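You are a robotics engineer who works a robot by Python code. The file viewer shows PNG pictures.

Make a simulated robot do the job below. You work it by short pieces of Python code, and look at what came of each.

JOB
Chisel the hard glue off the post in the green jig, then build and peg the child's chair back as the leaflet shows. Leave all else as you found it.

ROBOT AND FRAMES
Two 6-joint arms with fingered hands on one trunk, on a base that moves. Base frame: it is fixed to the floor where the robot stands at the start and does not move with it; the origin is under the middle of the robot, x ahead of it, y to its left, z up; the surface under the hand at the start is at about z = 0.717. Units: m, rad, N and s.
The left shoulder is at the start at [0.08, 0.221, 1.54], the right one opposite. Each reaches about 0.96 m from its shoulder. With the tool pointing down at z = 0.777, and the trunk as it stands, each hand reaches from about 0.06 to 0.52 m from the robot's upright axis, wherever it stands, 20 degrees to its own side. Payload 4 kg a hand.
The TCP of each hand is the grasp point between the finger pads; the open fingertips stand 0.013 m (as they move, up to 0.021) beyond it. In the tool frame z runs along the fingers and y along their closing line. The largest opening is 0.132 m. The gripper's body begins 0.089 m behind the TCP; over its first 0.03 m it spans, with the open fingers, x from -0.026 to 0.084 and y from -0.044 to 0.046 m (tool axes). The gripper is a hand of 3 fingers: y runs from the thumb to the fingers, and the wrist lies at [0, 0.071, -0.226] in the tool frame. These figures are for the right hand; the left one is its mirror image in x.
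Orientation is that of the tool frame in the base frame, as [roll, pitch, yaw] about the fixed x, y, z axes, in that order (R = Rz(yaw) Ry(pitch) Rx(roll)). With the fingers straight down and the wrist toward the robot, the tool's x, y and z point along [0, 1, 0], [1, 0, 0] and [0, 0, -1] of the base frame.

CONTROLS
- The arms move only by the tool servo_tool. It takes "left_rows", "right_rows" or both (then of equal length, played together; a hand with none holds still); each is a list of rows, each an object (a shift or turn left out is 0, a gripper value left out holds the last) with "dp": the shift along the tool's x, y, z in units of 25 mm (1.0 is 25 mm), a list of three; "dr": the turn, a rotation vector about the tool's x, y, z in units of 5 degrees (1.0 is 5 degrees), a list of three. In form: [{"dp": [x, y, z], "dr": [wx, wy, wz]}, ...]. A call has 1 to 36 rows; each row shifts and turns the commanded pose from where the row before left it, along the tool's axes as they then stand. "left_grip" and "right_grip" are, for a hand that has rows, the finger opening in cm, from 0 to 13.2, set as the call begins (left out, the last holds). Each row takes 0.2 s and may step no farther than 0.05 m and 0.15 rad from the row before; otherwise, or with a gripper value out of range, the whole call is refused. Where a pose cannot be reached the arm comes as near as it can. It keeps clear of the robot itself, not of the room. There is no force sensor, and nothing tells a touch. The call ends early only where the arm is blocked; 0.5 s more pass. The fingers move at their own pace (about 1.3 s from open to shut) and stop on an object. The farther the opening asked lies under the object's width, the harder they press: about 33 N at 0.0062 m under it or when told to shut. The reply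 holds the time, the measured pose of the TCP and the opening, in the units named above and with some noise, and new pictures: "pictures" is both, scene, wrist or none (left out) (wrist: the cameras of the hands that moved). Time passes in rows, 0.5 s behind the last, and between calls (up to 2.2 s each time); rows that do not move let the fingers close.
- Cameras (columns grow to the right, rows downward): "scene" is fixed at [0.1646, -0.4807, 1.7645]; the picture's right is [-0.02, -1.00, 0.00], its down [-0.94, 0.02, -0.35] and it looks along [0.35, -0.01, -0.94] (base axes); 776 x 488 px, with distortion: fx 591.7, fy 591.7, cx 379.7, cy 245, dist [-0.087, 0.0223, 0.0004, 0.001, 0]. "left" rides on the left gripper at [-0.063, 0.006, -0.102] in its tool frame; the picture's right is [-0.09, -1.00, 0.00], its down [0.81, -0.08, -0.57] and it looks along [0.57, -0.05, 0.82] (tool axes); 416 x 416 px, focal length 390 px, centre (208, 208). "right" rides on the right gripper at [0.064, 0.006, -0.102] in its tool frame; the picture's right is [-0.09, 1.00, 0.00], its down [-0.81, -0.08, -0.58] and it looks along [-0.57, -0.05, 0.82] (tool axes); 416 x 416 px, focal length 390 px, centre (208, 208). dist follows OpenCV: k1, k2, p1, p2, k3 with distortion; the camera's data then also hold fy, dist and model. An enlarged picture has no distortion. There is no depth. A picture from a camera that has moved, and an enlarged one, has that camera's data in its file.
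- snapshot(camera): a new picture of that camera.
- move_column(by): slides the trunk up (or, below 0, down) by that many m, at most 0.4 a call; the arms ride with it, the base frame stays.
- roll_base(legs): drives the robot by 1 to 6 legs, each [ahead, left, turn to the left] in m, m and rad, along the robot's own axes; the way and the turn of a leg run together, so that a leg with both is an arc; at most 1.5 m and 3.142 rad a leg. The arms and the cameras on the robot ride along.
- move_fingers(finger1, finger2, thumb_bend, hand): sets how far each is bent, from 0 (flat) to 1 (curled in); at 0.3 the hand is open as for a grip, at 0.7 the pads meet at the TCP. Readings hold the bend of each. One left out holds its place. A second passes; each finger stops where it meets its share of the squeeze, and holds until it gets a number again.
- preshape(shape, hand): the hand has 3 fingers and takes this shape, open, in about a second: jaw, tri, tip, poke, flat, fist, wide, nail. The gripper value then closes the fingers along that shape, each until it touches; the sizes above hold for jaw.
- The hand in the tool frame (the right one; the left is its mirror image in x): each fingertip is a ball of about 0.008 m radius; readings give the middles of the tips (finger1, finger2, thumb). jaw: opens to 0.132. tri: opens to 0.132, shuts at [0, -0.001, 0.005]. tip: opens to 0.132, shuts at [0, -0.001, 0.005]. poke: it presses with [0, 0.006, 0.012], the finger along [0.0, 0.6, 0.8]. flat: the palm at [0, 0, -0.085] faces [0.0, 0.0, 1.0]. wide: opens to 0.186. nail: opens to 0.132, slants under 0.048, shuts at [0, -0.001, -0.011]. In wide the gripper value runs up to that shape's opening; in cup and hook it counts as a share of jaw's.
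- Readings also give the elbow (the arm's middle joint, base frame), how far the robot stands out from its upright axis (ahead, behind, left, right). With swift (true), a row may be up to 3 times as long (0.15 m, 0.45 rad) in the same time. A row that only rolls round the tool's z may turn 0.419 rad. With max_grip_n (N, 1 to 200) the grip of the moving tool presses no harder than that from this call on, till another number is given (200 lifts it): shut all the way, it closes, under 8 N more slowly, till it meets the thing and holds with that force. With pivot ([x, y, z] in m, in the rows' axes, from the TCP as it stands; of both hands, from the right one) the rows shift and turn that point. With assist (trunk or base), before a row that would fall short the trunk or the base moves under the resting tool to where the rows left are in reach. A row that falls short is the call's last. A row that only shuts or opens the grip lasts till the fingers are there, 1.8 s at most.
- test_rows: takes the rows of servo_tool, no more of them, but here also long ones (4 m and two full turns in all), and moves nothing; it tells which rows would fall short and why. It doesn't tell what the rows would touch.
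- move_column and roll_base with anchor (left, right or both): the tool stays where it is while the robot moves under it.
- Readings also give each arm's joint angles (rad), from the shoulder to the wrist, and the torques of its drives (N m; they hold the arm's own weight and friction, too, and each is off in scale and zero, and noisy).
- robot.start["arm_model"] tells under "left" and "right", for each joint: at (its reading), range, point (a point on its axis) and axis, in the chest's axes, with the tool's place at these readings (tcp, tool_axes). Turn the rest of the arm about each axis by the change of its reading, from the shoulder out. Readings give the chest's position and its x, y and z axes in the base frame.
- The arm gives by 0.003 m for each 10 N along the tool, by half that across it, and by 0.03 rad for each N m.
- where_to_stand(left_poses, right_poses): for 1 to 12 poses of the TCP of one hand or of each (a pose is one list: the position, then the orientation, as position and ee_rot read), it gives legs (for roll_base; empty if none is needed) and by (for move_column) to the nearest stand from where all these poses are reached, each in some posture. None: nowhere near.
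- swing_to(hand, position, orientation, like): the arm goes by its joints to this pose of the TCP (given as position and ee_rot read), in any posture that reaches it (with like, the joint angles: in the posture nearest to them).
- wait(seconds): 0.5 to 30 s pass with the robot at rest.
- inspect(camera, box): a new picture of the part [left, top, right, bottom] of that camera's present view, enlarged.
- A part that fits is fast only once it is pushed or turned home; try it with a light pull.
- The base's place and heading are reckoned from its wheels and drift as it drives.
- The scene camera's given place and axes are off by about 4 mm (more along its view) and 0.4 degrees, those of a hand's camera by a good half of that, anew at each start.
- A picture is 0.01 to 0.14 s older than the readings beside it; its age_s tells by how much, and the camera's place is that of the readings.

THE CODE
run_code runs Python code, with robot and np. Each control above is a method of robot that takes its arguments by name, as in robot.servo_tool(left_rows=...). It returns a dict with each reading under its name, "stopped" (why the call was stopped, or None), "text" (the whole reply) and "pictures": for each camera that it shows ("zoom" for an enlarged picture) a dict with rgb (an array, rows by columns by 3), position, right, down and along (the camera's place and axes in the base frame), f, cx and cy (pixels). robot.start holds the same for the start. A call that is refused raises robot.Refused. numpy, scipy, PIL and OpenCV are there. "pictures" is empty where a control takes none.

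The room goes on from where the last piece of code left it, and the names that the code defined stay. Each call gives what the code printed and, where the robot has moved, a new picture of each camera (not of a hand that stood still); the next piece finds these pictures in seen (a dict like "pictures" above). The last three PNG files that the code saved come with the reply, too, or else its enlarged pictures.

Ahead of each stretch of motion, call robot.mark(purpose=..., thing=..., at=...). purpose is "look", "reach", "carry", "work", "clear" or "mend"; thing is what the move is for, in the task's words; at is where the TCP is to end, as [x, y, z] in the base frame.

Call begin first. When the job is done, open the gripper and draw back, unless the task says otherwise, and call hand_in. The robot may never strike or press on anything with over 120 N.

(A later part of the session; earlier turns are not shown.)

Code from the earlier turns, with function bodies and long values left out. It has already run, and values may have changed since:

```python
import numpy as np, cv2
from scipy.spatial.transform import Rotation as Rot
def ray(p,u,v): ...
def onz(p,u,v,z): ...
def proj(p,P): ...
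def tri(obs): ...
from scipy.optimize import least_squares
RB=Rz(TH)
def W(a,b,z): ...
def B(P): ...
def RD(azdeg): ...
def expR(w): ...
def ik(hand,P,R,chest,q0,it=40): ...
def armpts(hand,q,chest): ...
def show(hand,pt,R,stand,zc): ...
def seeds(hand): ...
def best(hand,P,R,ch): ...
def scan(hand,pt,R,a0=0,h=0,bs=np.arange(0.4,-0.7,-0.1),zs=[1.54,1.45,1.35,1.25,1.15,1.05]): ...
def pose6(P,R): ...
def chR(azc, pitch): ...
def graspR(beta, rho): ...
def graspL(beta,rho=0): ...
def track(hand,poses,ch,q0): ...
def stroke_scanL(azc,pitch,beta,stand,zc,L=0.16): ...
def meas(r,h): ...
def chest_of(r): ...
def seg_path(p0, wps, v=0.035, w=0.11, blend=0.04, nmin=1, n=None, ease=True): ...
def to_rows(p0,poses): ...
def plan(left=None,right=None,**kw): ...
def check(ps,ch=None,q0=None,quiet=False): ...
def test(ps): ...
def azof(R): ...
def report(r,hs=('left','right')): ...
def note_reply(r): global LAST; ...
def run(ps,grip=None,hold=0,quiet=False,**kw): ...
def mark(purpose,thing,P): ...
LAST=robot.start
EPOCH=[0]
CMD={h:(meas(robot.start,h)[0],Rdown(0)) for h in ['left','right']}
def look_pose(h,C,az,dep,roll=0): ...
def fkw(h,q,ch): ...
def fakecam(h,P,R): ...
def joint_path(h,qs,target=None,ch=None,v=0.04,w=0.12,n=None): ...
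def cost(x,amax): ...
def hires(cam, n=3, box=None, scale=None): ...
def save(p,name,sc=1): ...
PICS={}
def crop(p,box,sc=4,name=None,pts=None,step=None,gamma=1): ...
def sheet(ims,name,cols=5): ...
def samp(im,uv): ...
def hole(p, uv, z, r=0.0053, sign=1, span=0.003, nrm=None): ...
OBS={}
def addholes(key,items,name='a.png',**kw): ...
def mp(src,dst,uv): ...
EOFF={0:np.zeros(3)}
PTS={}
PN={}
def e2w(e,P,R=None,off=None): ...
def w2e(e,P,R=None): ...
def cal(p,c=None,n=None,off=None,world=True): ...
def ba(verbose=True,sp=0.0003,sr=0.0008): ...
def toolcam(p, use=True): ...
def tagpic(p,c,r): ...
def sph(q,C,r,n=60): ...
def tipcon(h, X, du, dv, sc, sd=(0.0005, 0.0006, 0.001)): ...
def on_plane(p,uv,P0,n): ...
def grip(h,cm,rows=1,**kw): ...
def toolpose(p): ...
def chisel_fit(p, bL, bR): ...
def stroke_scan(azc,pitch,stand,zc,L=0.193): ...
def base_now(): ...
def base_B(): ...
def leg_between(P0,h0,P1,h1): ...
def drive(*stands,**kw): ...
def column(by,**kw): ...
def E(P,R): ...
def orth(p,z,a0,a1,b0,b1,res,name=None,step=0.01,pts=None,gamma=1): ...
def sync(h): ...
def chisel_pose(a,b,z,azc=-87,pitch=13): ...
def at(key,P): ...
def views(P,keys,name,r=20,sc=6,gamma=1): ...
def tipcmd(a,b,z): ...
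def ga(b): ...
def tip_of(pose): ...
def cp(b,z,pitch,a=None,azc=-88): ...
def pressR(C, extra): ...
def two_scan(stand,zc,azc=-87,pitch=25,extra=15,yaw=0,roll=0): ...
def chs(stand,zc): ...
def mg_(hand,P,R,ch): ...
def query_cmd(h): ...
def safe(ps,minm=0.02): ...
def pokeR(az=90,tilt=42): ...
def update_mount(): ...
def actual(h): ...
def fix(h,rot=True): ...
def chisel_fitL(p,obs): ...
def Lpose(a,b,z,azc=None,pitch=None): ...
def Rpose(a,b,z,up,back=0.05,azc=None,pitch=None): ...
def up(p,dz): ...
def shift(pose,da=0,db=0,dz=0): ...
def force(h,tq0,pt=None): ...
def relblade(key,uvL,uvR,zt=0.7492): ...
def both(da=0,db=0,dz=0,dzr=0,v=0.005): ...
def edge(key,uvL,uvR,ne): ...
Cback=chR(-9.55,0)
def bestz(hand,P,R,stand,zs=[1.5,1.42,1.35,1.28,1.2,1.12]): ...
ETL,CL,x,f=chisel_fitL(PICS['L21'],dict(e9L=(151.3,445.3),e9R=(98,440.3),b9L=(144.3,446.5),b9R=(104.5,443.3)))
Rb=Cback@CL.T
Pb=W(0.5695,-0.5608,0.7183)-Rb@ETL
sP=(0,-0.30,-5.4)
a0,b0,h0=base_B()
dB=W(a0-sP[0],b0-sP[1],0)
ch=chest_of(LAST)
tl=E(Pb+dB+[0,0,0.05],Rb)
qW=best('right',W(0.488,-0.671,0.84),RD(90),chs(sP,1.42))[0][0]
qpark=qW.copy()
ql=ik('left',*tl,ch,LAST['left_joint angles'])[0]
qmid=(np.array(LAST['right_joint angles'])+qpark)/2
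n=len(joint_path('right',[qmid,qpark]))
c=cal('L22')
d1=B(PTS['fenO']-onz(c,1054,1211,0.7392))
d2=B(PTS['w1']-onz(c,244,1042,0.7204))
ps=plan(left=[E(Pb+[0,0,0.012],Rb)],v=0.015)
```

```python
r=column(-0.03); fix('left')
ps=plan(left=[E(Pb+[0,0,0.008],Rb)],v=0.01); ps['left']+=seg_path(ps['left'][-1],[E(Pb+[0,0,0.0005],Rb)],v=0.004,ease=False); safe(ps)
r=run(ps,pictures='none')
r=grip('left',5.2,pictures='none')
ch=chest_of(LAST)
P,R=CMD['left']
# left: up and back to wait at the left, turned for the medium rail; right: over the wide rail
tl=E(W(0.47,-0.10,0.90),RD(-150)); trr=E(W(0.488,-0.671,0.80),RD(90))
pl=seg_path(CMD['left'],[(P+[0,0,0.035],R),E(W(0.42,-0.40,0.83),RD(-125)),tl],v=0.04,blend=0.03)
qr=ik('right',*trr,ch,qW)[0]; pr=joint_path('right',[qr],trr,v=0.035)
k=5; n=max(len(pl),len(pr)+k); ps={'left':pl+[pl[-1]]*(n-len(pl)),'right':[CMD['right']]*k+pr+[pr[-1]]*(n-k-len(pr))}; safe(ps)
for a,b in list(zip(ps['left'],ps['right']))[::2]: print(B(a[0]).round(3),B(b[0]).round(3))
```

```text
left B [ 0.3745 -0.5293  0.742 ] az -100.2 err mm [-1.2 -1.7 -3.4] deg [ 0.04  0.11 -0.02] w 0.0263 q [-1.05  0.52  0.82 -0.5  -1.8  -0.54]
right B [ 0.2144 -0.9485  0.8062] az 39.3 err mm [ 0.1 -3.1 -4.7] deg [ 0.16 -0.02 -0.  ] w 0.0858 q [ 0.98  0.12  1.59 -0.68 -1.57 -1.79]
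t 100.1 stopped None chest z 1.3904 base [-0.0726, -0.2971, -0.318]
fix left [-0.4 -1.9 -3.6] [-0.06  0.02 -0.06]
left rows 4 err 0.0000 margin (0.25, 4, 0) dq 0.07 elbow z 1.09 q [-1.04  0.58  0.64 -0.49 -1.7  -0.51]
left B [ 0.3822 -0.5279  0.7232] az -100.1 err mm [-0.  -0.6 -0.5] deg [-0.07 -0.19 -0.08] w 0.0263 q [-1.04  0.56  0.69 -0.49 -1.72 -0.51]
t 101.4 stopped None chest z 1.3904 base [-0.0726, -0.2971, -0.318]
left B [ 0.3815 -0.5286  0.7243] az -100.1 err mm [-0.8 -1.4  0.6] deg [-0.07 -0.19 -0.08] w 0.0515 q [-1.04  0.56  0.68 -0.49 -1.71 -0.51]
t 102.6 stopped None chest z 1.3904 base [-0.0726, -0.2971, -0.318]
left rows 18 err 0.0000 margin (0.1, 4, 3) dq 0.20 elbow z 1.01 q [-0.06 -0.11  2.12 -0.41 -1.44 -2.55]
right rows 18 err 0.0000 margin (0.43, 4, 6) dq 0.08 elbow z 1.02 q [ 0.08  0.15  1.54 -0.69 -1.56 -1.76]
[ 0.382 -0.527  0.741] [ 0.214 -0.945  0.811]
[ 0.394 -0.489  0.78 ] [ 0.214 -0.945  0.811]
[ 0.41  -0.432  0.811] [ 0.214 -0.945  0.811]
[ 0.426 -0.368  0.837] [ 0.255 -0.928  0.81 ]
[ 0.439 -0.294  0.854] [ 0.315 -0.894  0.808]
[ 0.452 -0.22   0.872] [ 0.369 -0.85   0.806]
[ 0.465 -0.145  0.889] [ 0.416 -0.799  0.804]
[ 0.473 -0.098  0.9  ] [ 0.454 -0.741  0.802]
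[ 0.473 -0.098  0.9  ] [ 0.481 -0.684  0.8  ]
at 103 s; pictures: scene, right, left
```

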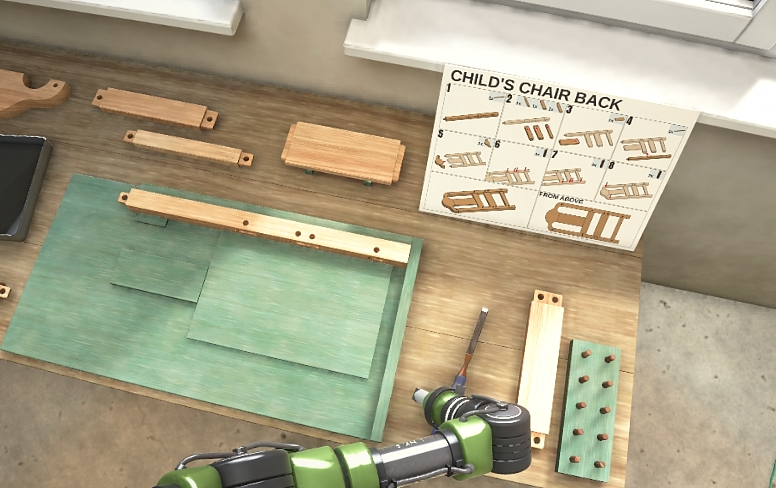

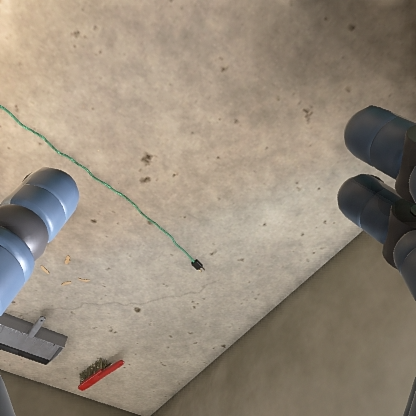

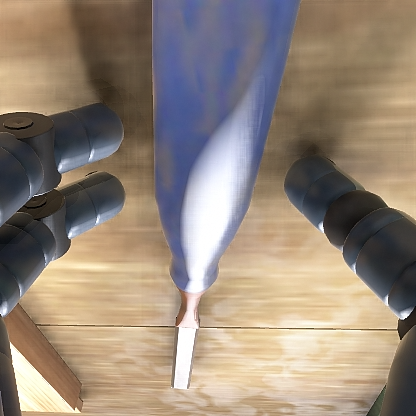

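```python
trr=E(W(0.488,-0.671,0.815),RD(90))
pl=seg_path(CMD['left'],[(P+[0,0,0.055],R),E(W(0.42,-0.40,0.83),RD(-125)),tl],v=0.04,blend=0.022)
qr=ik('right',*trr,ch,qW)[0]; pr=joint_path('right',[qr],trr,v=0.035)
k=5; n=max(len(pl),len(pr)+k); ps={'left':pl+[pl[-1]]*(n-len(pl)),'right':[CMD['right']]*k+pr+[pr[-1]]*(n-k-len(pr))}; safe(ps)
mark('reach','wide rail',W(0.488,-0.671,0.722))
r=run(ps,pictures='wrist')
PICS['R23']=hires('right',3); save(PICS['R23'],'a.png'); PICS['L23']=hires('left',3); save(PICS['L23'],'b.png')
```

```text
left rows 18 err 0.0000 margin (0.07, 4, 3) dq 0.18 elbow z 1.01 q [-0.06 -0.11  2.12 -0.41 -1.44 -2.55]
right rows 18 err 0.0000 margin (0.42, 4, 17) dq 0.08 elbow z 1.02 q [ 0.08  0.15  1.58 -0.69 -1.59 -1.79]
left B [ 0.4736 -0.0961  0.9008] az -150.3 err mm [0.6 2.3 0.8] deg [0.32 0.14 0.15] w 0.0513 q [-0.06 -0.12  2.13 -0.41 -1.44 -2.56]
right B [ 0.4875 -0.6709  0.808 ] az 89.6 err mm [ 1.4 -1.5 -7. ] deg [-0.15  0.12  0.05] w 0.0858 q [ 0.08  0.14  1.57 -0.69 -1.58 -1.78]
t 107.5 stopped None chest z 1.3917 base [-0.0726, -0.2971, -0.318]
at 107 s; pictures: scene, right, left, a.png, b.png
```

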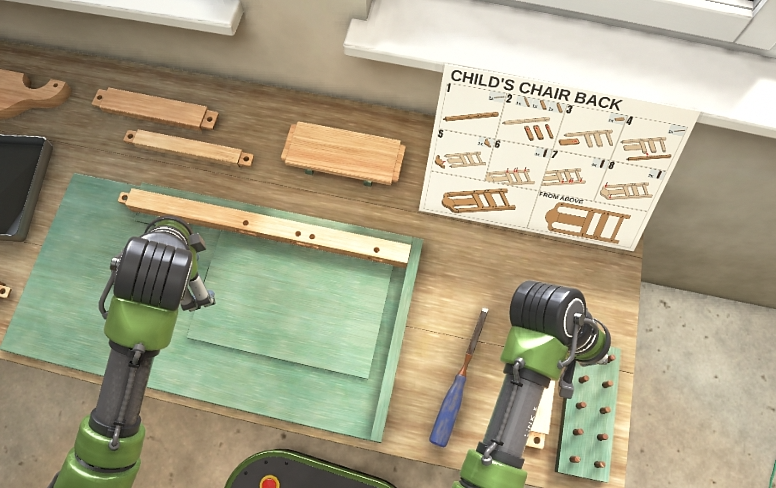

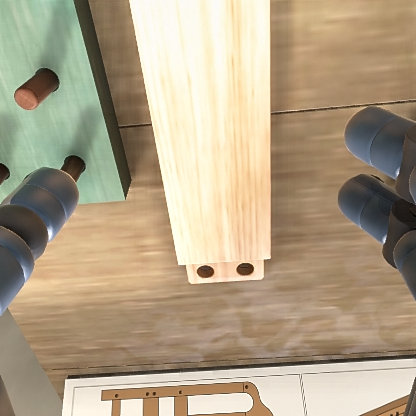

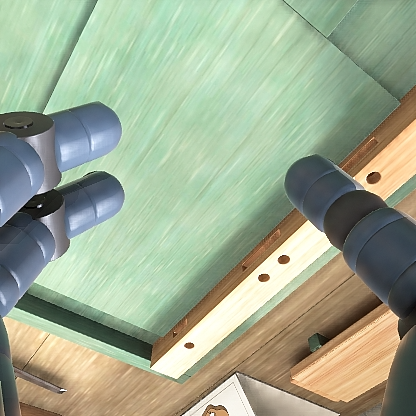

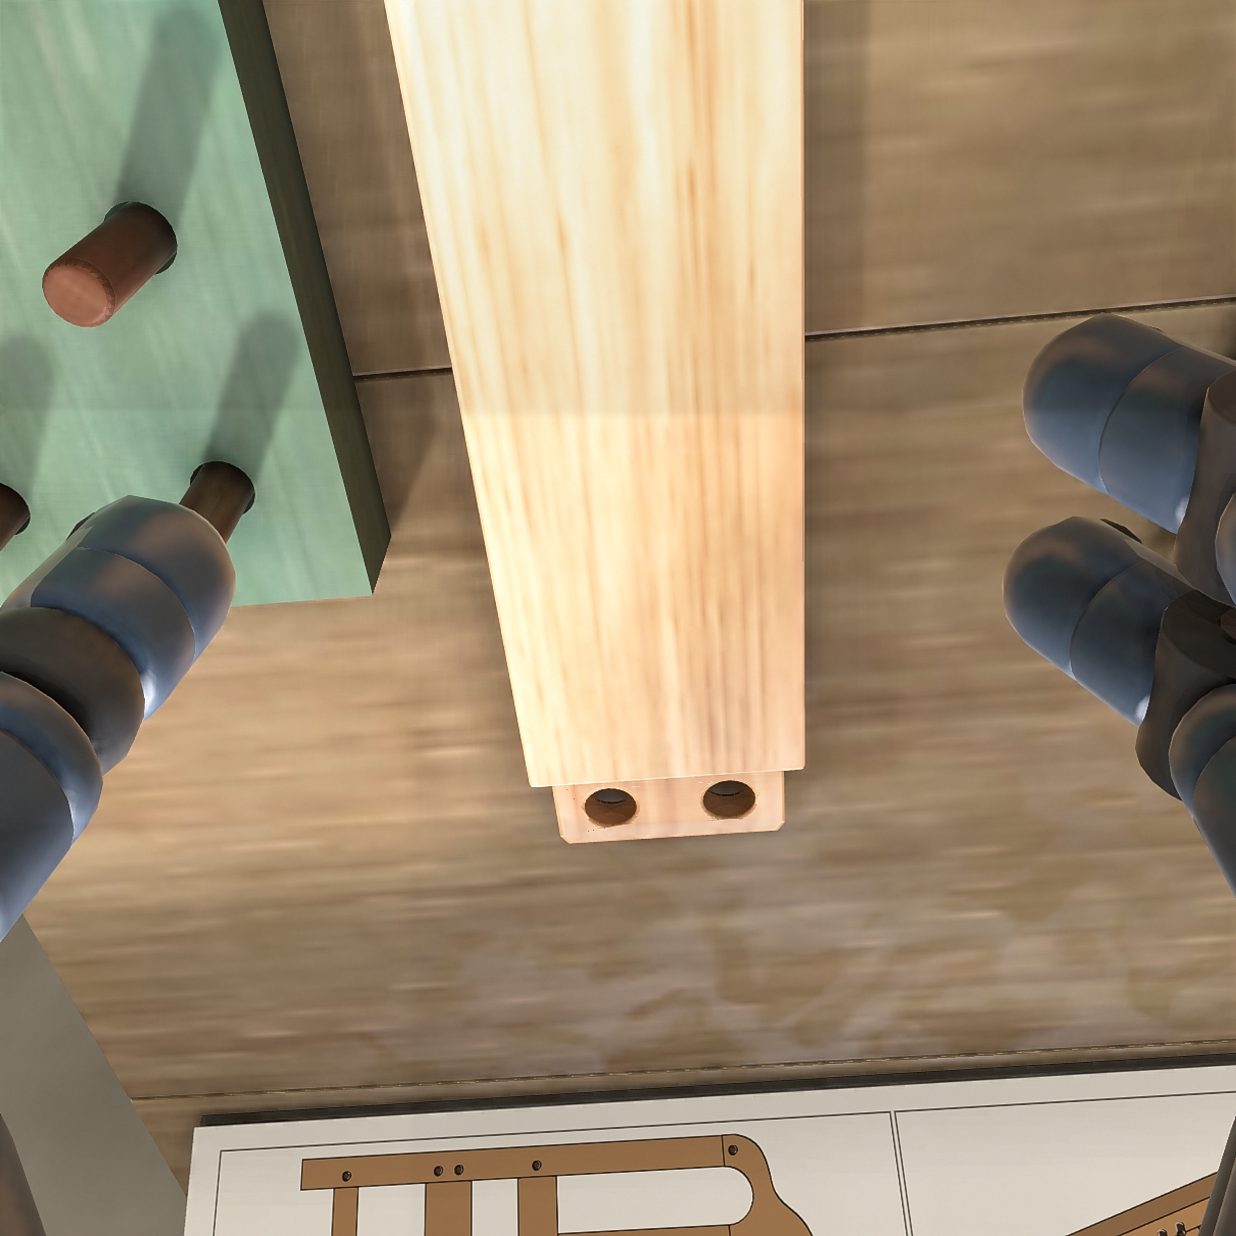

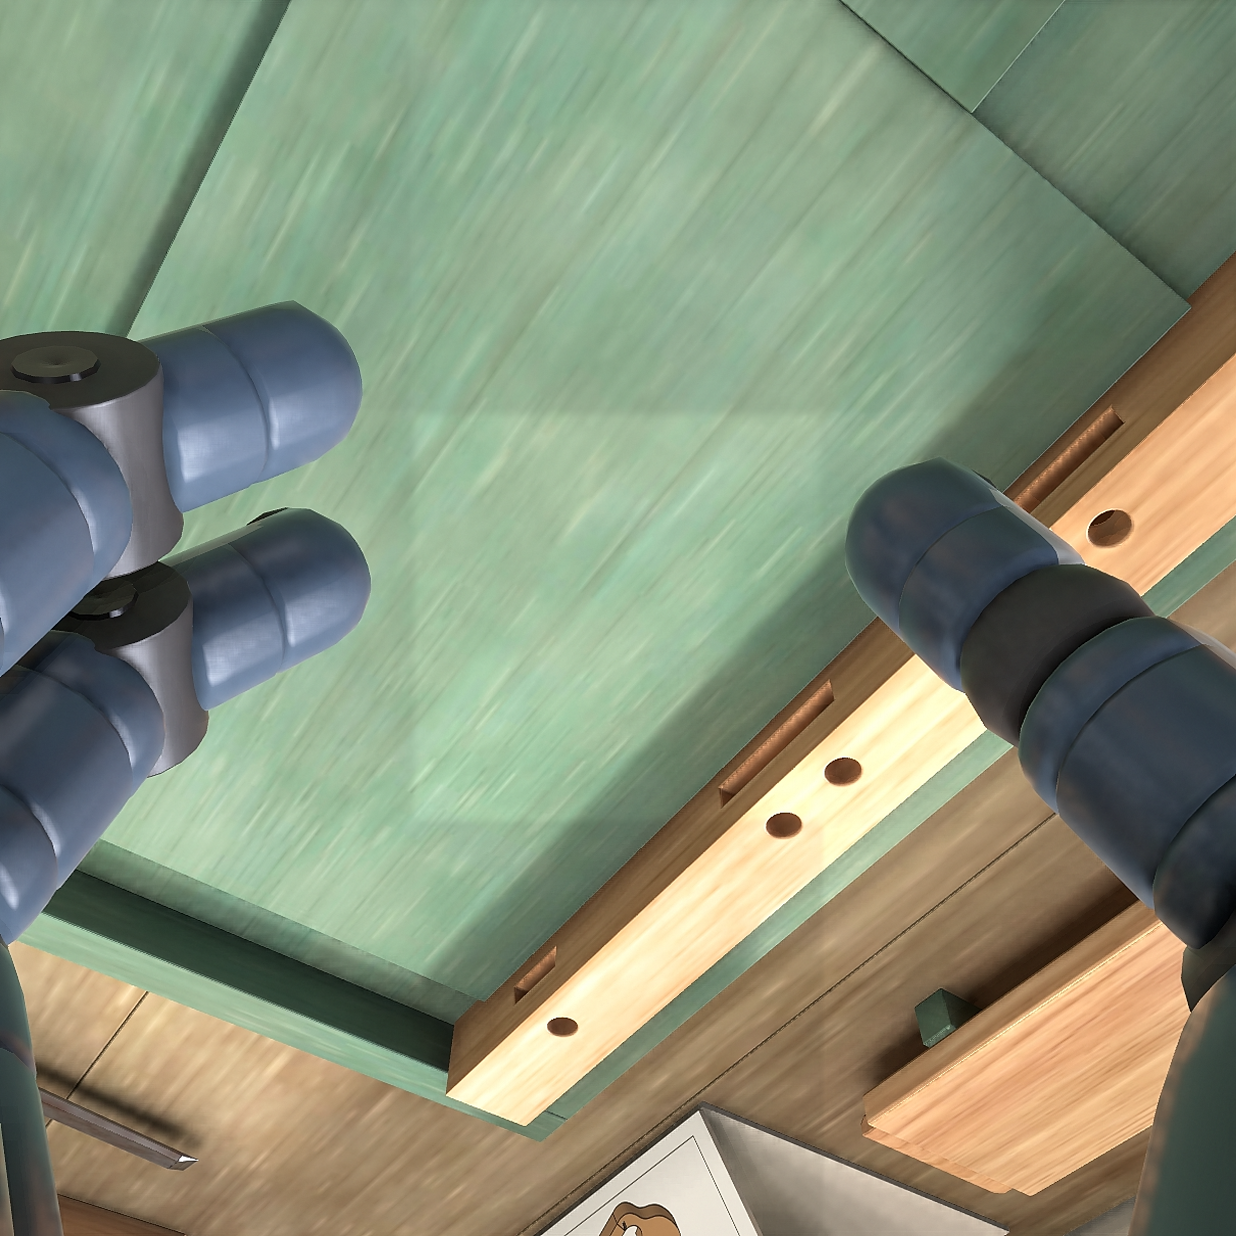

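```python
ims=addholes('R23',[('w1',(729,799),0.7204),('w2',(610,807),0.7204)])
ims+=addholes('L23',[('p1a',(1109,528),0.749),('p1b',(843,771),0.749),('p1c',(784,825),0.749),('p1d',(562,1026),0.749)])
for n,a,b in [('wTL',(804.5,769),None),('wTR',(530,786.5),None),('bkT',(372,594.5),None),('bkB',(390.5,538),None)]: OBS[('R23',n)]=np.array(a,float)
R23c=cal('R23')
Pq=[onz(R23c,804.5,769,0.7255),onz(R23c,530,786.5,0.7255),onz(R23c,372,594.5,0.726)]
views(Pq,['R23','S10'],'a.png',r=20,sc=6)
tc=toolcam(PICS['R1'])
for uv in [(262,565),(135,680),(60,770)]: print(on_plane(tc,uv,np.zeros(3),np.array([1.,0,0])))
tc=toolcam(PICS['R11'])
tc=toolcam(PICS['R4'])
for uv in [(440,550),(305,665),(25,800)]: print(on_plane(tc,uv,np.zeros(3),np.array([1.,0,0])))
```

```text
R23 w1 [728.6 799.5] r 5.95 e 0.03
R23 w2 [610.1 807.1] r 5.92 e 0.04
L23 p1a [1109.4  528.3] r 5.43 e 0.06
L23 p1b [842.7 771.2] r 5.49 e 0.05
L23 p1c [783.5 825. ] r 5.47 e 0.05
L23 p1d [ 562.1 1026.5] r 5.50 e 0.07
[ 0.     -0.0384  0.0045]
[ 0.     -0.0458 -0.015 ]
[ 0.     -0.0481 -0.0274]
[ 0.     -0.0188  0.0047]
[ 0.     -0.0293 -0.0146]
[ 0.     -0.0497 -0.0309]
at 107 s; pictures: a.png
```

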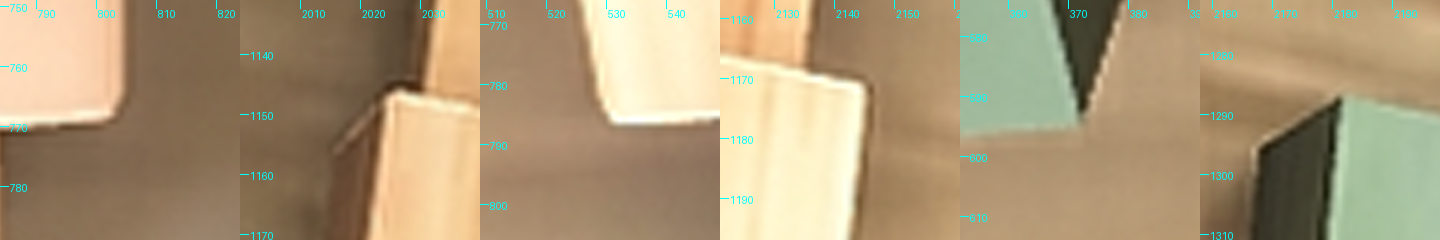

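```python
OBS[('S10','wTL')]=np.array([2024.5,1145.3]); OBS[('S10','wTR')]=np.array([2145.5,1171]); OBS[('S10','bkT')]=np.array([2181.3,1287]); OBS[('S10','bkB')]=np.array([2166.7,1295.7])
OBS[('R23','wTL')]=np.array([804.3,769.]); OBS[('R23','wTR')]=np.array([530.3,786.7]); OBS[('R23','bkT')]=np.array([372.3,594.7])
ims=addholes('S10',[(n,at('S10',PTS[n]),PTS[n][2]) for n in ['w1','w2','w3','w4','p1a','p1d','m1','m2','n1','n2','c1']])
ba(False,sp=0.0006,sr=0.001)
for n in ['wTL','wTR','bkT','bkB','w1','w2','w3','w4','p1a','p1b','p1c','p1d']: print(n,B(PTS[n]))
orth('S10',0.727,0.31,0.64,-0.82,-0.62,0.0003,'a.png')
R23c=cal('R23'); print([B(onz(R23c,*uv,PTS['bkT'][2])) for uv in [(219,2),(372,594)]],[B(onz(R23c,*uv,PTS['wTR'][2])) for uv in [(385,2),(530,786)]])
print(B(tri([(R23c,78,293),(cal('S10'),*at('S10',onz(R23c,78,293,0.757)))])[0]))
```

```text
S10 w1 [2058.2 1130.7] r 5.94 e 0.06
S10 w2 [2112.1 1142.1] r 5.91 e 0.08
S10 w3 [1990.9 1651. ] r 5.93 e 0.05
S10 w4 [2049.4 1664.4] r 5.92 e 0.06
S10 p1a [974.1 859.6] r 5.47 e 0.10
S10 p1d [1454.5  958.6] r 5.43 e 0.09
S10 m1 [415.5 386.9] r 5.95 e 0.08
S10 m2 [837.8 475. ] r 5.95 e 0.07
S10 n1 [537.1 534.9] r 5.92 e 0.09
S10 n2 [975.1 623.9] r 5.95 e 0.08
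S10 c1 [241.2 336.4] r 5.18 e 0.08
cost 28.5
left [0.65 2.22 1.16] [ 0.022  0.181 -0.104] +- [0.52 0.55 0.64] [0.081 0.105 0.078]
right [-0.16 -0.04  0.05] [ 0.081  0.083 -0.022] +- [0.4  0.52 0.62] [0.088 0.07  0.069]
scene [2.5  2.91 1.06] [-0.052 -0.034 -0.128] +- [1.94 2.19 1.26] [0.118 0.1   0.059]
epoch 1 [0.18 2.36] -0.644 +- [0.83 1.21] 0.092
epoch 2 [ 0.2 -0.2] 0.515 +- [0.89 1.03] 0.074
epoch 3 [ 1.47 -6.47] 0.419 +- [0.94 1.26] 0.105
S1 max res mm 0.63 eL
S1post max res mm 0.81 pTN
wTL [ 0.6015 -0.6412  0.726 ]
wTR [ 0.6013 -0.7006  0.726 ]
bkT [ 0.5469 -0.7232  0.7287]
bkB [ 0.5464 -0.7228  0.7086]
w1 [ 0.6145 -0.6575  0.7203]
w2 [ 0.6145 -0.6844  0.7203]
w3 [ 0.3621 -0.6578  0.7203]
w4 [ 0.3621 -0.6847  0.7203]
p1a [ 0.6277 -0.0972  0.7495]
p1b [ 0.6279 -0.1986  0.7495]
p1c [ 0.6279 -0.2255  0.7495]
p1d [ 0.6282 -0.3467  0.7495]
[array([ 0.4464, -0.7233,  0.7287]), array([ 0.5467, -0.7232,  0.7287])] [array([ 0.4488, -0.7006,  0.726 ]), array([ 0.6011, -0.7006,  0.726 ])]
[ 0.4764 -0.7436  0.757 ]
at 107 s; pictures: a.png
```

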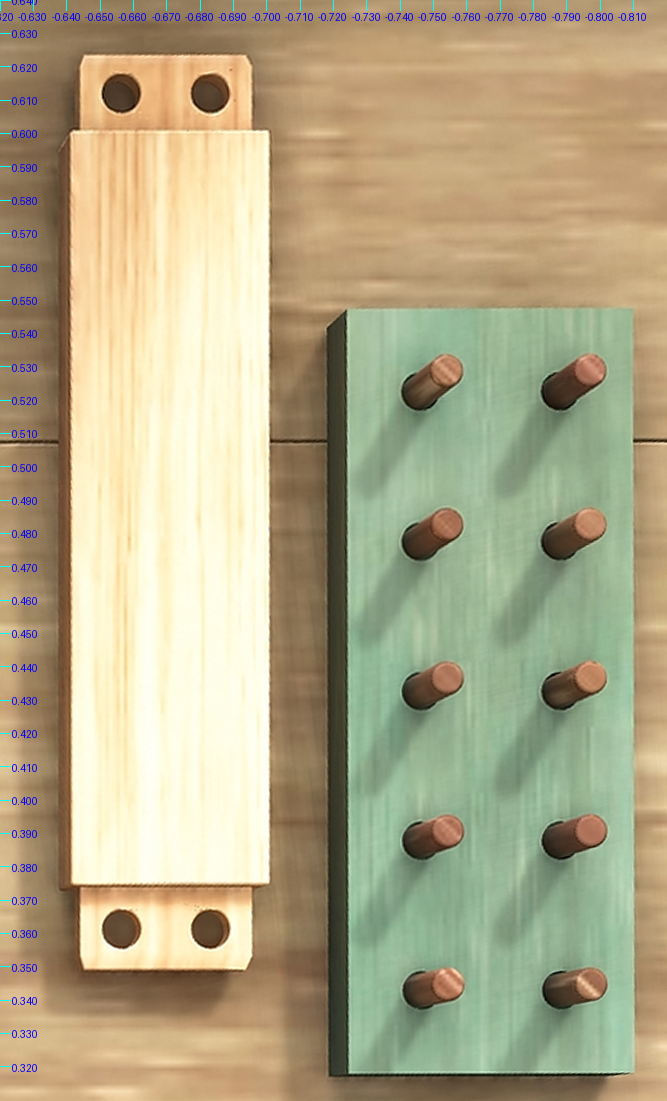

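```python
fix('right'); fix('left')
Rw=RD(90)
w1=E(W(0.4995,-0.6695,0.775),Rw); w2=E(W(0.4995,-0.6695,0.745),Rw)
ps=plan(right=[w1,w2],v=0.012,blend=0.01); ps['right']+=[w2]; safe(ps)
mark('reach','wide rail',W(0.4995,-0.664,0.7215))
r=run(ps,grip={'right':6.4},pictures='wrist'); print(r['right_fingertips'])
PICS['R24']=hires('right',3); save(PICS['R24'],'a.png'); P,R=toolpose('R24'); print(B(P),[B(P+R@np.array(t)) for t in r['right_fingertips']])
```

```text
fix right [ 1.1  0.3 -5.6] [-0.07  0.05  0.05]
fix left [-0.1  1.5  1.1] [0.29 0.16 0.06]
right rows 8 err 0.0000 margin (0.44, 4, 0) dq 0.04 elbow z 1.03 q [ 0.07  0.18  1.33 -0.7  -1.43 -1.64]
right B [ 0.493  -0.671   0.7468] az 89.5 err mm [-0.9 -3.8  1.8] deg [-0.04 -0.23 -0.08] w 0.0639 q [ 0.08  0.16  1.36 -0.7  -1.43 -1.66]
t 109.2 stopped None chest z 1.3917 base [-0.0726, -0.2971, -0.318]
[[0.0122, 0.0396, 0.0048], [-0.0118, 0.0404, 0.0056], [0.0003, -0.0408, 0.0037]]
[ 0.498  -0.6722  0.7469] [array([ 0.4859, -0.6326,  0.7421]), array([ 0.5099, -0.6319,  0.7414]), array([ 0.4977, -0.713 ,  0.7432])]
at 109 s; pictures: scene, right, a.png
```

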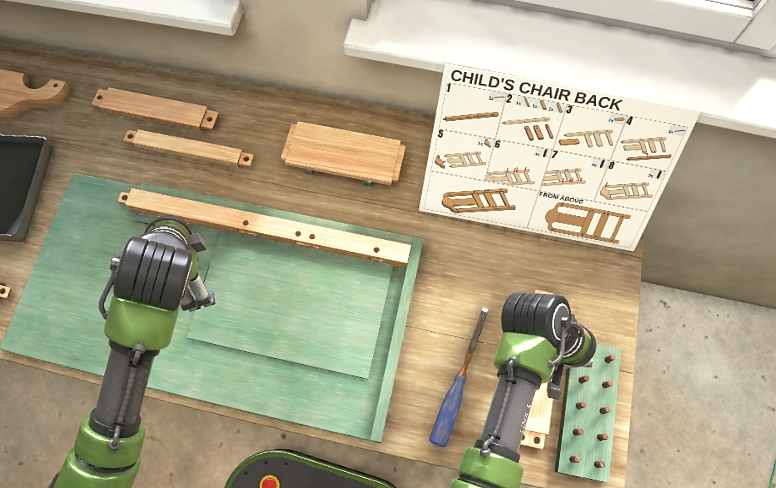

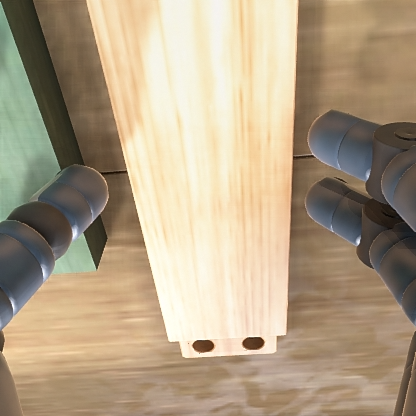

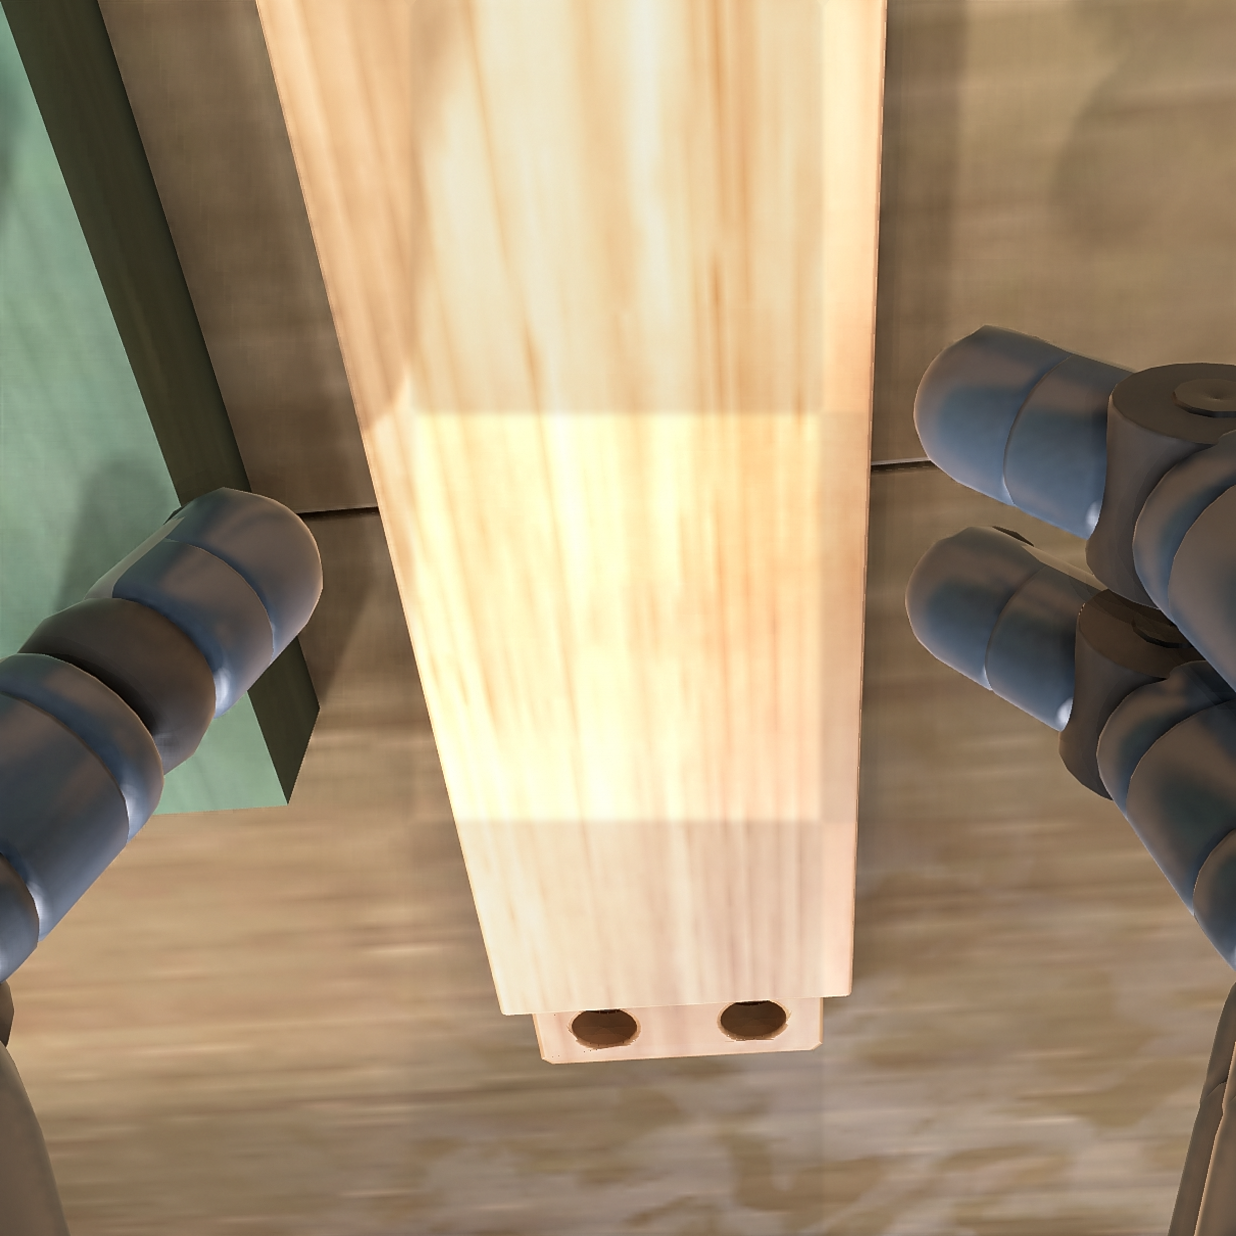

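```python
lib10 = r'''
def resect(key,sp=0.0009,sr=0.0012,quiet=False):
    p=PICS[key]; nm=[n for k,n in OBS if k==key and n in PTS]; X=np.array([PTS[n] for n in nm]); uv=np.array([OBS[(key,n)] for n in nm])
    def res(x,det=False):
        q=cal(p,n=x); c=(X-q['position'])@q['_R']; e=(c[:,:2]/c[:,2:]-(uv-[p['cx'],p['cy']])/p['f'])*c[:,2:]
        return e*1000 if det else np.r_[e.ravel()/0.00015,x[:3]/sp,x[3:]/sr]
    s=least_squares(res,np.zeros(6),x_scale=0.001,loss='soft_l1',f_scale=2.); PN[key]=s.x
    P,R=toolpose(key); e=p['epoch']
    if not quiet:
        print(key,'res %.2f'%np.abs(res(s.x,True)).max(),'tool',B(P),'az %.2f'%azof(R),'| cam',(B(toolpose(p)[0]-P)*1000).round(1),'meas',(B(e2w(e,p['meas'][0])-P)*1000).round(1),'cmd',(B(e2w(e,p['cmd'][0])-P)*1000).round(1))
    return P,R
def setcmd(h,key):
    CMD[h]=w2e(EPOCH[0],*toolpose(key))
'''
open('/workdir/lib10.py','w').write(lib10); exec(lib10)
ims=addholes('R24',[('w1',(753,1019),0.7204),('w2',(604,1028),0.7204)])
for n,a in [('wTL',(851.5,995)),('wTR',(501,1015)),('bkT',(287,804.5))]: OBS[('R24',n)]=np.array(a,float)
P,R=resect('R24')
for k in ['R23','L23','R9','L11','R11','R4']: resect(k)
```

```text
R24 w1 [ 752.9 1020.2] r 6.03 e 0.15
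R24 w2 [ 603.8 1027.8] r 5.95 e 0.10
R24 res 0.13 tool [ 0.4984 -0.6717  0.7469] az 89.97 | cam [-0.4 -0.6  0. ] meas [ 0.2 -1.6 -0.1] cmd [ 1.1  2.2 -1.9]
R23 res 0.05 tool [ 0.4929 -0.6719  0.8094] az 89.97 | cam [-0.1  0.3  0. ] meas [ 0.2 -1.4 -1.4] cmd [-1.2  0.   5.6]
L23 res 0.05 tool [ 0.4742 -0.099   0.9012] az -150.00 | cam [ 0.1 -0.3 -0. ] meas [ 0.8  0.5 -0.4] cmd [ 0.2 -1.8 -1.2]
R9 res 0.07 tool [ 0.5228 -0.1027  0.9007] az 75.25 | cam [-0.6 -0.2  0.7] meas [ 0.5 -0.2 -0.2] cmd [-2.6  2.  -0.7]
L11 res 0.17 tool [ 0.4632 -0.1259  0.8145] az -149.29 | cam [ 0.1  0.3 -0.3] meas [-0.3  0.9  0.2] cmd [-1.4 -1.9  2.2]
R11 res 0.07 tool [ 0.5699 -0.4627  0.8717] az -119.08 | cam [-0.2  0.3 -0.1] meas [-1.2  0.3  0.2] cmd [0.8 0.2 1.9]
R4 res 0.03 tool [0.6093 0.1273 0.8166] az 2.31 | cam [ 0.6  0.2 -0.4] meas [-0.3 -0.6  0.8] cmd [-0.6  2.3 -1.5]
at 109 s; pictures: none, as the robot has not moved
```

```python
setcmd('right','R24')
w1=E(W(0.4995,-0.669,0.738),Rw); w2=E(W(0.4995,-0.669,0.728),Rw); w3=E(W(0.4995,-0.6635,0.7218),Rw)
ps={'right':seg_path(CMD['right'],[w1],n=2,ease=False)+seg_path(w1,[w2],n=2,ease=False)+seg_path(w2,[w3],n=3,ease=False)}; safe(ps)
r=run(ps,pictures='none'); print(r['right_fingertips'])
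r=grip('right',0.0,pictures='wrist'); print(r['right_fingertips'])
PICS['R25']=hires('right',3); save(PICS['R25'],'a.png'); P,R=toolpose('R25'); print(B(P))
```

```text
right rows 7 err 0.0000 margin (0.59, 4, 0) dq 0.04 elbow z 1.03 q [ 0.06  0.19  1.24 -0.7  -1.38 -1.59]
right B [ 0.4953 -0.6638  0.7202] az 89.5 err mm [ 1.3 -2.6 -1.6] deg [ 0.09 -0.12 -0.08] w 0.0647 q [ 0.06  0.18  1.26 -0.7  -1.38 -1.59]
t 111.0 stopped None chest z 1.3917 base [-0.0726, -0.2971, -0.318]
[[0.0122, 0.0396, 0.0048], [-0.0118, 0.0404, 0.0056], [-0.0004, -0.0423, 0.0034]]
right B [ 0.4938 -0.6641  0.7209] az 89.6 err mm [-0.2 -2.9 -0.9] deg [ 0.2  -0.12 -0.02] w 0.0532 q [ 0.06  0.18  1.26 -0.7  -1.38 -1.59]
t 112.3 stopped None chest z 1.3917 base [-0.0726, -0.2971, -0.318]
[[0.0122, 0.0313, 0.0054], [-0.0121, 0.031, 0.0054], [0.0006, -0.0394, 0.0032]]
[ 0.501  -0.665   0.7203]
at 112 s; pictures: scene, right, a.png
```

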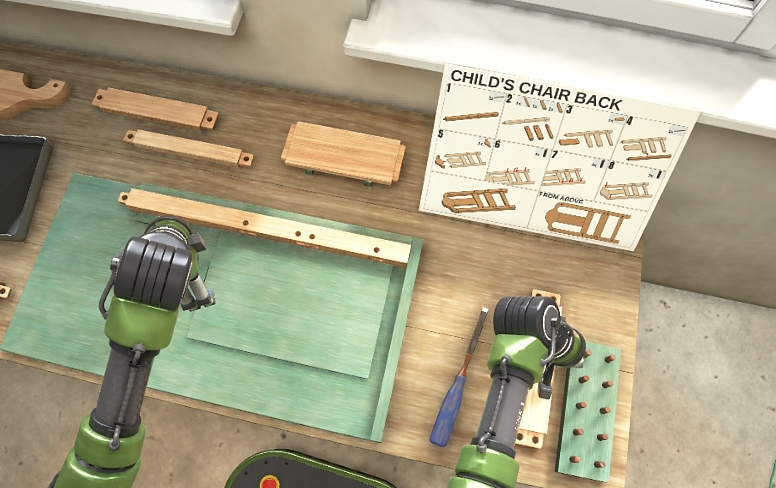

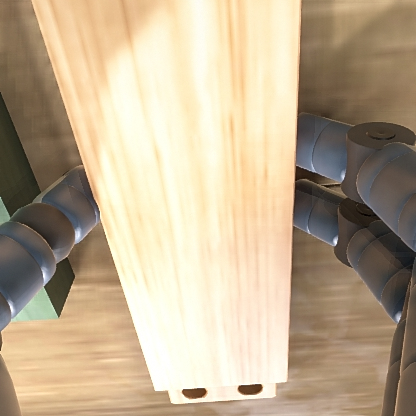

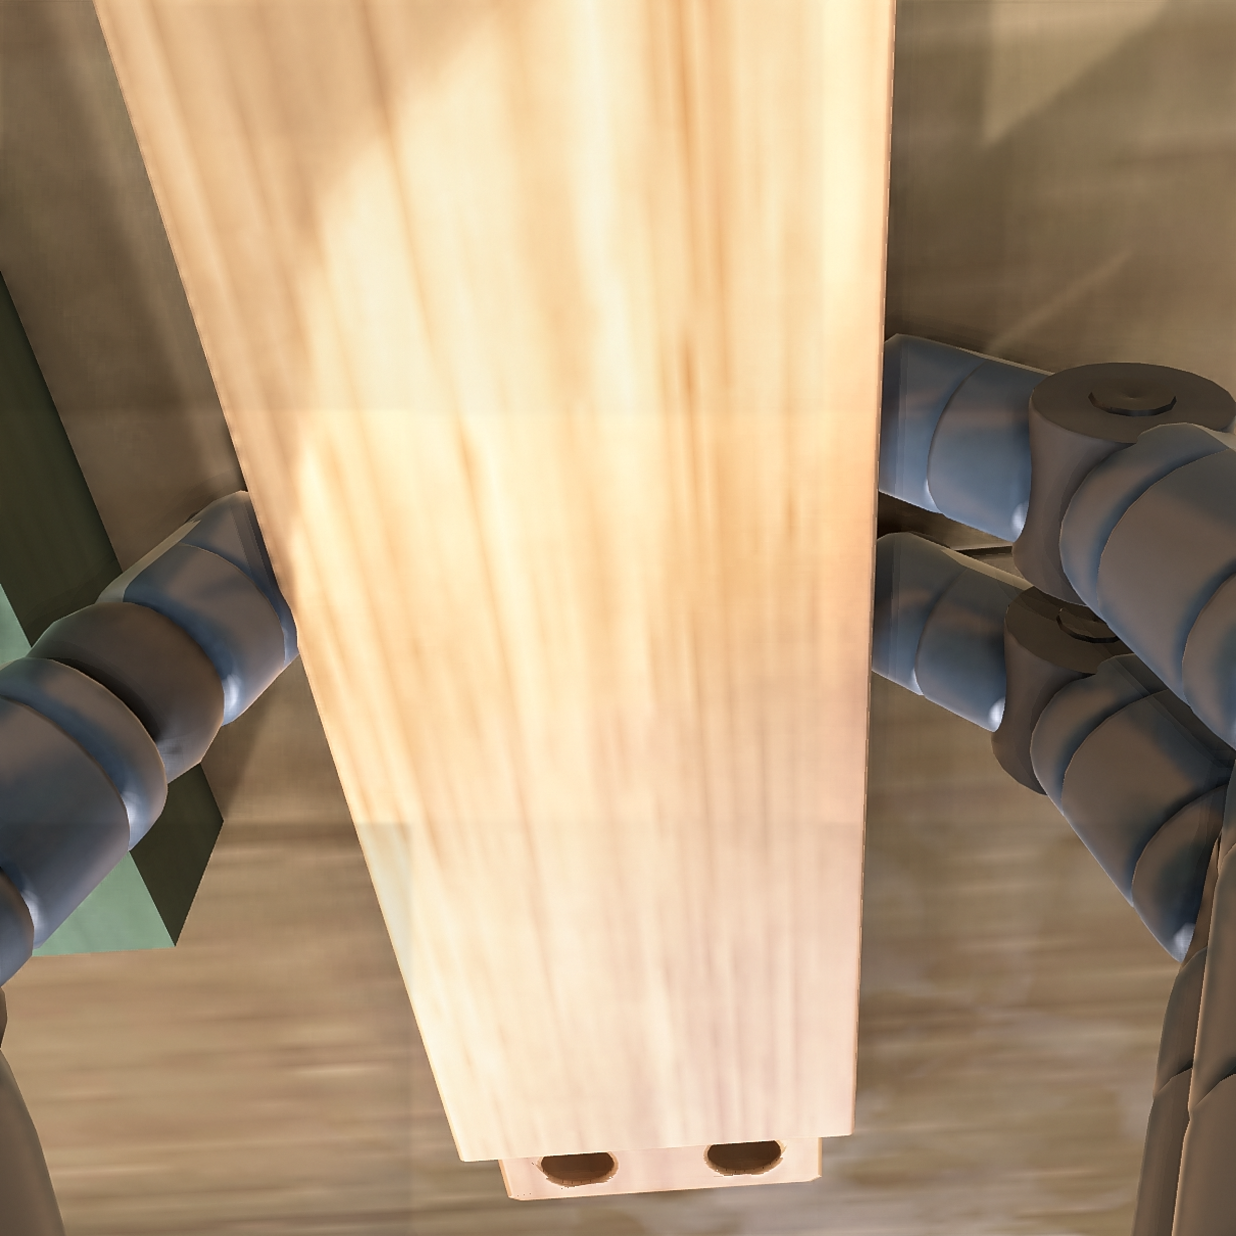

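```python
lib11 = r'''
def seg(a,b,n=14,m=0.06): 
    t=np.linspace(m,1-m,n)[:,None]; a=np.array(a,float); b=np.array(b,float); return np.c_[a+(b-a)*t,np.tile((b-a)/np.linalg.norm(b-a),(n,1))]
def circ(c,r,n=24,a0=0,a1=2*np.pi):
    th=np.linspace(a0,a1,n,endpoint=False); return np.c_[np.array(c)+r*np.c_[np.cos(th),np.sin(th),0*th],-np.sin(th),np.cos(th),0*th]
def find_edges(q,X,D,span,g=None):
    uv=proj(q,X); t=proj(q,X+D*1e-4)-uv; t/=np.maximum(np.linalg.norm(t,axis=1)[:,None],1e-9); n=np.c_[-t[:,1],t[:,0]]
    dist=np.linalg.norm(X-q['position'],axis=1); px=np.maximum(span*q['f']/dist,2.0); s=np.linspace(-1,1,41)
    G=sum(samp(g,uv[:,None]+n[:,None]*(s[None,:,None]*px[:,None,None])+t[:,None]*k) for k in (-2,0,2))/3
    dG=np.linalg.norm(np.gradient(G,axis=1),axis=2)/(px[:,None]/20)*(1-0.35*s**2); k=dG[:,1:-1].argmax(1)+1; i=np.arange(len(X))
    a,b,c=dG[i,k-1],dG[i,k],dG[i,k+1]; off=(s[k]+0.05*np.clip(0.5*(a-c)/np.minimum(a-2*b+c,-1e-9),-1,1))*px
    H,Wd=g.shape[:2]; ok=(uv[:,0]>4)&(uv[:,1]>4)&(uv[:,0]<Wd-5)&(uv[:,1]<H-5)&(b>2.0)&(k>1)&(k<39)
    return uv+n*off[:,None],n,ok*np.clip(b/8,0.2,1),dist
def fit_model(cams,M,pose,sp=(3e-3,)*3,sr=(0.03,)*3,spans=(0.003,0.0015,0.0007,0.0005),name=None,box=None,sc=1,quiet=False):
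    if not isinstance(cams,list): cams=[cams]; M=[M]
    gs=[cv2.GaussianBlur(q['rgb'].astype(np.float32),(0,0),0.9) for q in cams]; P0,R0=pose; x=np.zeros(6); pr=np.r_[sp,sr]
    def ps(x): return P0+R0@x[:3],R0@expR(x[3:])
    for span in spans:
        P,R=ps(x); F=[find_edges(q,m[:,:3]@R.T+P,m[:,3:]@R.T,span,g) for q,m,g in zip(cams,M,gs)]
        def res(x,det=False):
            P,R=ps(x); r=[((proj(q,m[:,:3]@R.T+P)-e)*n).sum(1)*d/q['f']*w for q,m,(e,n,w,d) in zip(cams,M,F)]
            return r if det else np.r_[np.concatenate(r)/max(0.00012,span/8),x/pr]
        s=least_squares(res,x,x_scale=pr,loss='cauchy'); x=s.x
    P,R=ps(x); r=res(x,True)
    if not quiet: print('fit: med %s mm, good %s, moved'%([round(float(np.median(np.abs(a[f[2]>0])))*1000,3) for a,f in zip(r,F)],[int(((np.abs(a)<2.5e-4)&(f[2]>0)).sum()) for a,f in zip(r,F)]),(x[:3]*1000).round(2),np.degrees(x[3:]).round(2))
    if name:
        ims=[]
        for q,m in zip(cams,M):
            uv=proj(q,m[:,:3]@R.T+P); H,Wd=q['rgb'].shape[:2]; ins=uv[(uv[:,0]>0)&(uv[:,1]>0)&(uv[:,0]<Wd)&(uv[:,1]<H)]
            bx=box or (max(0,ins[:,0].min()-30),max(0,ins[:,1].min()-30),min(Wd,ins[:,0].max()+30),min(H,ins[:,1].max()+30))
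            ims.append(crop(q,bx,sc,pts=uv))
        sheet(ims,name,2)
    return P,R
def rail_model(Wd,Wt,holes,L=0.2266,lt=0.0243,hr=0.0059,back=False):
    # origin: middle of the top face; x toward the front tenon
    w=Wd/2; t=Wt/2; h=L/2; z=-0.0052
    m=[seg((-h,w,0),(h,w,0),40),seg((-h,-w,0),(h,-w,0),40)]
    for s in ([1,-1] if back else [1]):
        m+=[seg((s*h,-w,0),(s*h,w,0),14),seg((s*(h+lt),-t+.002,z),(s*(h+lt),t-.002,z),10),seg((s*(h+.011),t,z),(s*(h+lt-.002),t,z),5),seg((s*(h+.011),-t,z),(s*(h+lt-.002),-t,z),5)]
        m+=[circ((s*(h+0.013),y,z),hr,12,-np.pi/2+(s<0)*np.pi,np.pi/2+(s<0)*np.pi) for y in holes]
    return np.vstack(m)
def eul(R): return np.degrees(Rot.from_matrix(RB.T@R).as_euler('ZYX')).round(2)
'''
open('/workdir/lib11.py','w').write(lib11); exec(lib11)
OBS[('R25','bkT')]=np.array([175,946.]); OBS[('R25','bkB')]=np.array([223.5,821.]); resect('R25')
for Wd in [0.0596,0.0600]:
    MW=rail_model(Wd,0.0515,[-0.0134,0.0134])
    for k,b in [('R23',-0.671),('R24',-0.671),('R25',-0.669)]:
        P,R=fit_model(cal(k),MW,(W(0.4882,b,0.726),RB),name='a.png' if k=='R25' else None); print(k,Wd,B(P),eul(R))
```

```text
R25 res 0.28 tool [ 0.5019 -0.6653  0.72  ] az 90.11 | cam [-0.8  0.3  0.3] meas [-2.5 -1.1  0.9] cmd [-2.4  1.8  1.8]
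fit: med [0.031] mm, good [102], moved [ 0.37 -0.02 -0.18] [0.1  0.19 0.  ]
R23 0.0596 [ 0.4886 -0.671   0.7258] [0.   0.19 0.1 ]
fit: med [0.062] mm, good [102], moved [ 1.09 -0.02 -0.7 ] [-0.04  0.09 -0.04]
R24 0.0596 [ 0.4893 -0.671   0.7253] [-0.04  0.09 -0.04]
fit: med [0.037] mm, good [100], moved [ 3.49  0.06 -1.4 ] [-0.92  0.2   0.25]
R25 0.0596 [ 0.4917 -0.6689  0.7246] [ 0.25  0.2  -0.92]
fit: med [0.041] mm, good [97], moved [ 1.31 -0.1  -1.6 ] [ 0.24 -0.02  0.05]
R23 0.06 [ 0.4895 -0.6711  0.7244] [ 0.05 -0.02  0.24]
fit: med [0.043] mm, good [101], moved [ 2.01 -0.07 -1.52] [-0.01  0.   -0.01]
R24 0.06 [ 0.4902 -0.6711  0.7245] [-0.01  0.   -0.01]
fit: med [0.049] mm, good [99], moved [ 4.2   0.01 -2.03] [-0.89  0.09  0.3 ]
R25 0.06 [ 0.4924 -0.669   0.724 ] [ 0.3   0.09 -0.89]
at 112 s; pictures: a.png
```

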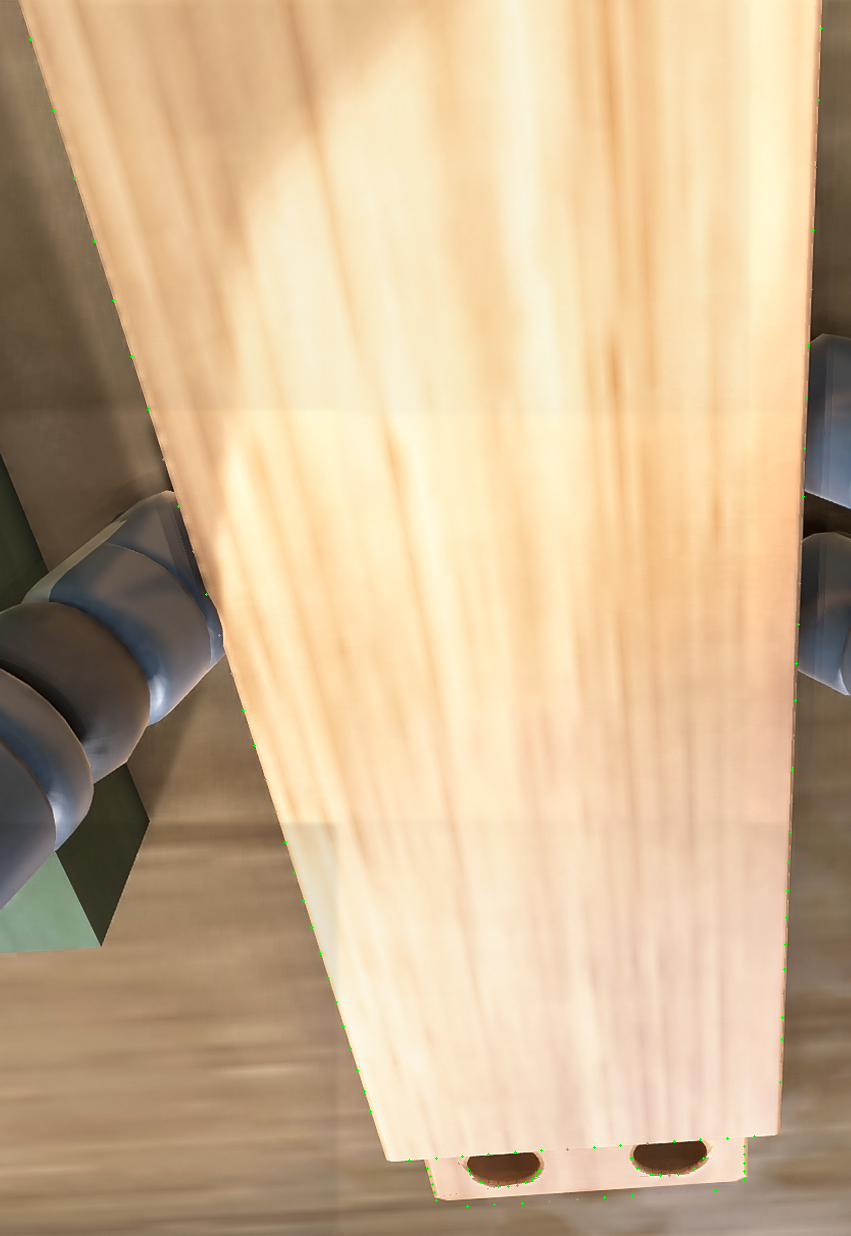

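```python
S10c=cal('S10'); L1c=cal('L1')
crop(PICS['S10'],(0,0,1800,420),0.85,'a.png',step=100)
crop(PICS['L1'],(0,480,520,1130),1.5,'b.png',step=50)
def line_az(p,uvs):
    # a level line along the bench: gives rows of a*n0+z*n1=c
    out=[]
    for uv in uvs:
        o,d=ray(p,*uv); o=B(o); d=B(d); n=np.array([d[2],-d[0]]); n/=np.linalg.norm(n); out.append(np.r_[n,n@o[[0,2]]])
    return np.array(out)
```

```text
at 112 s; pictures: a.png, b.png
```

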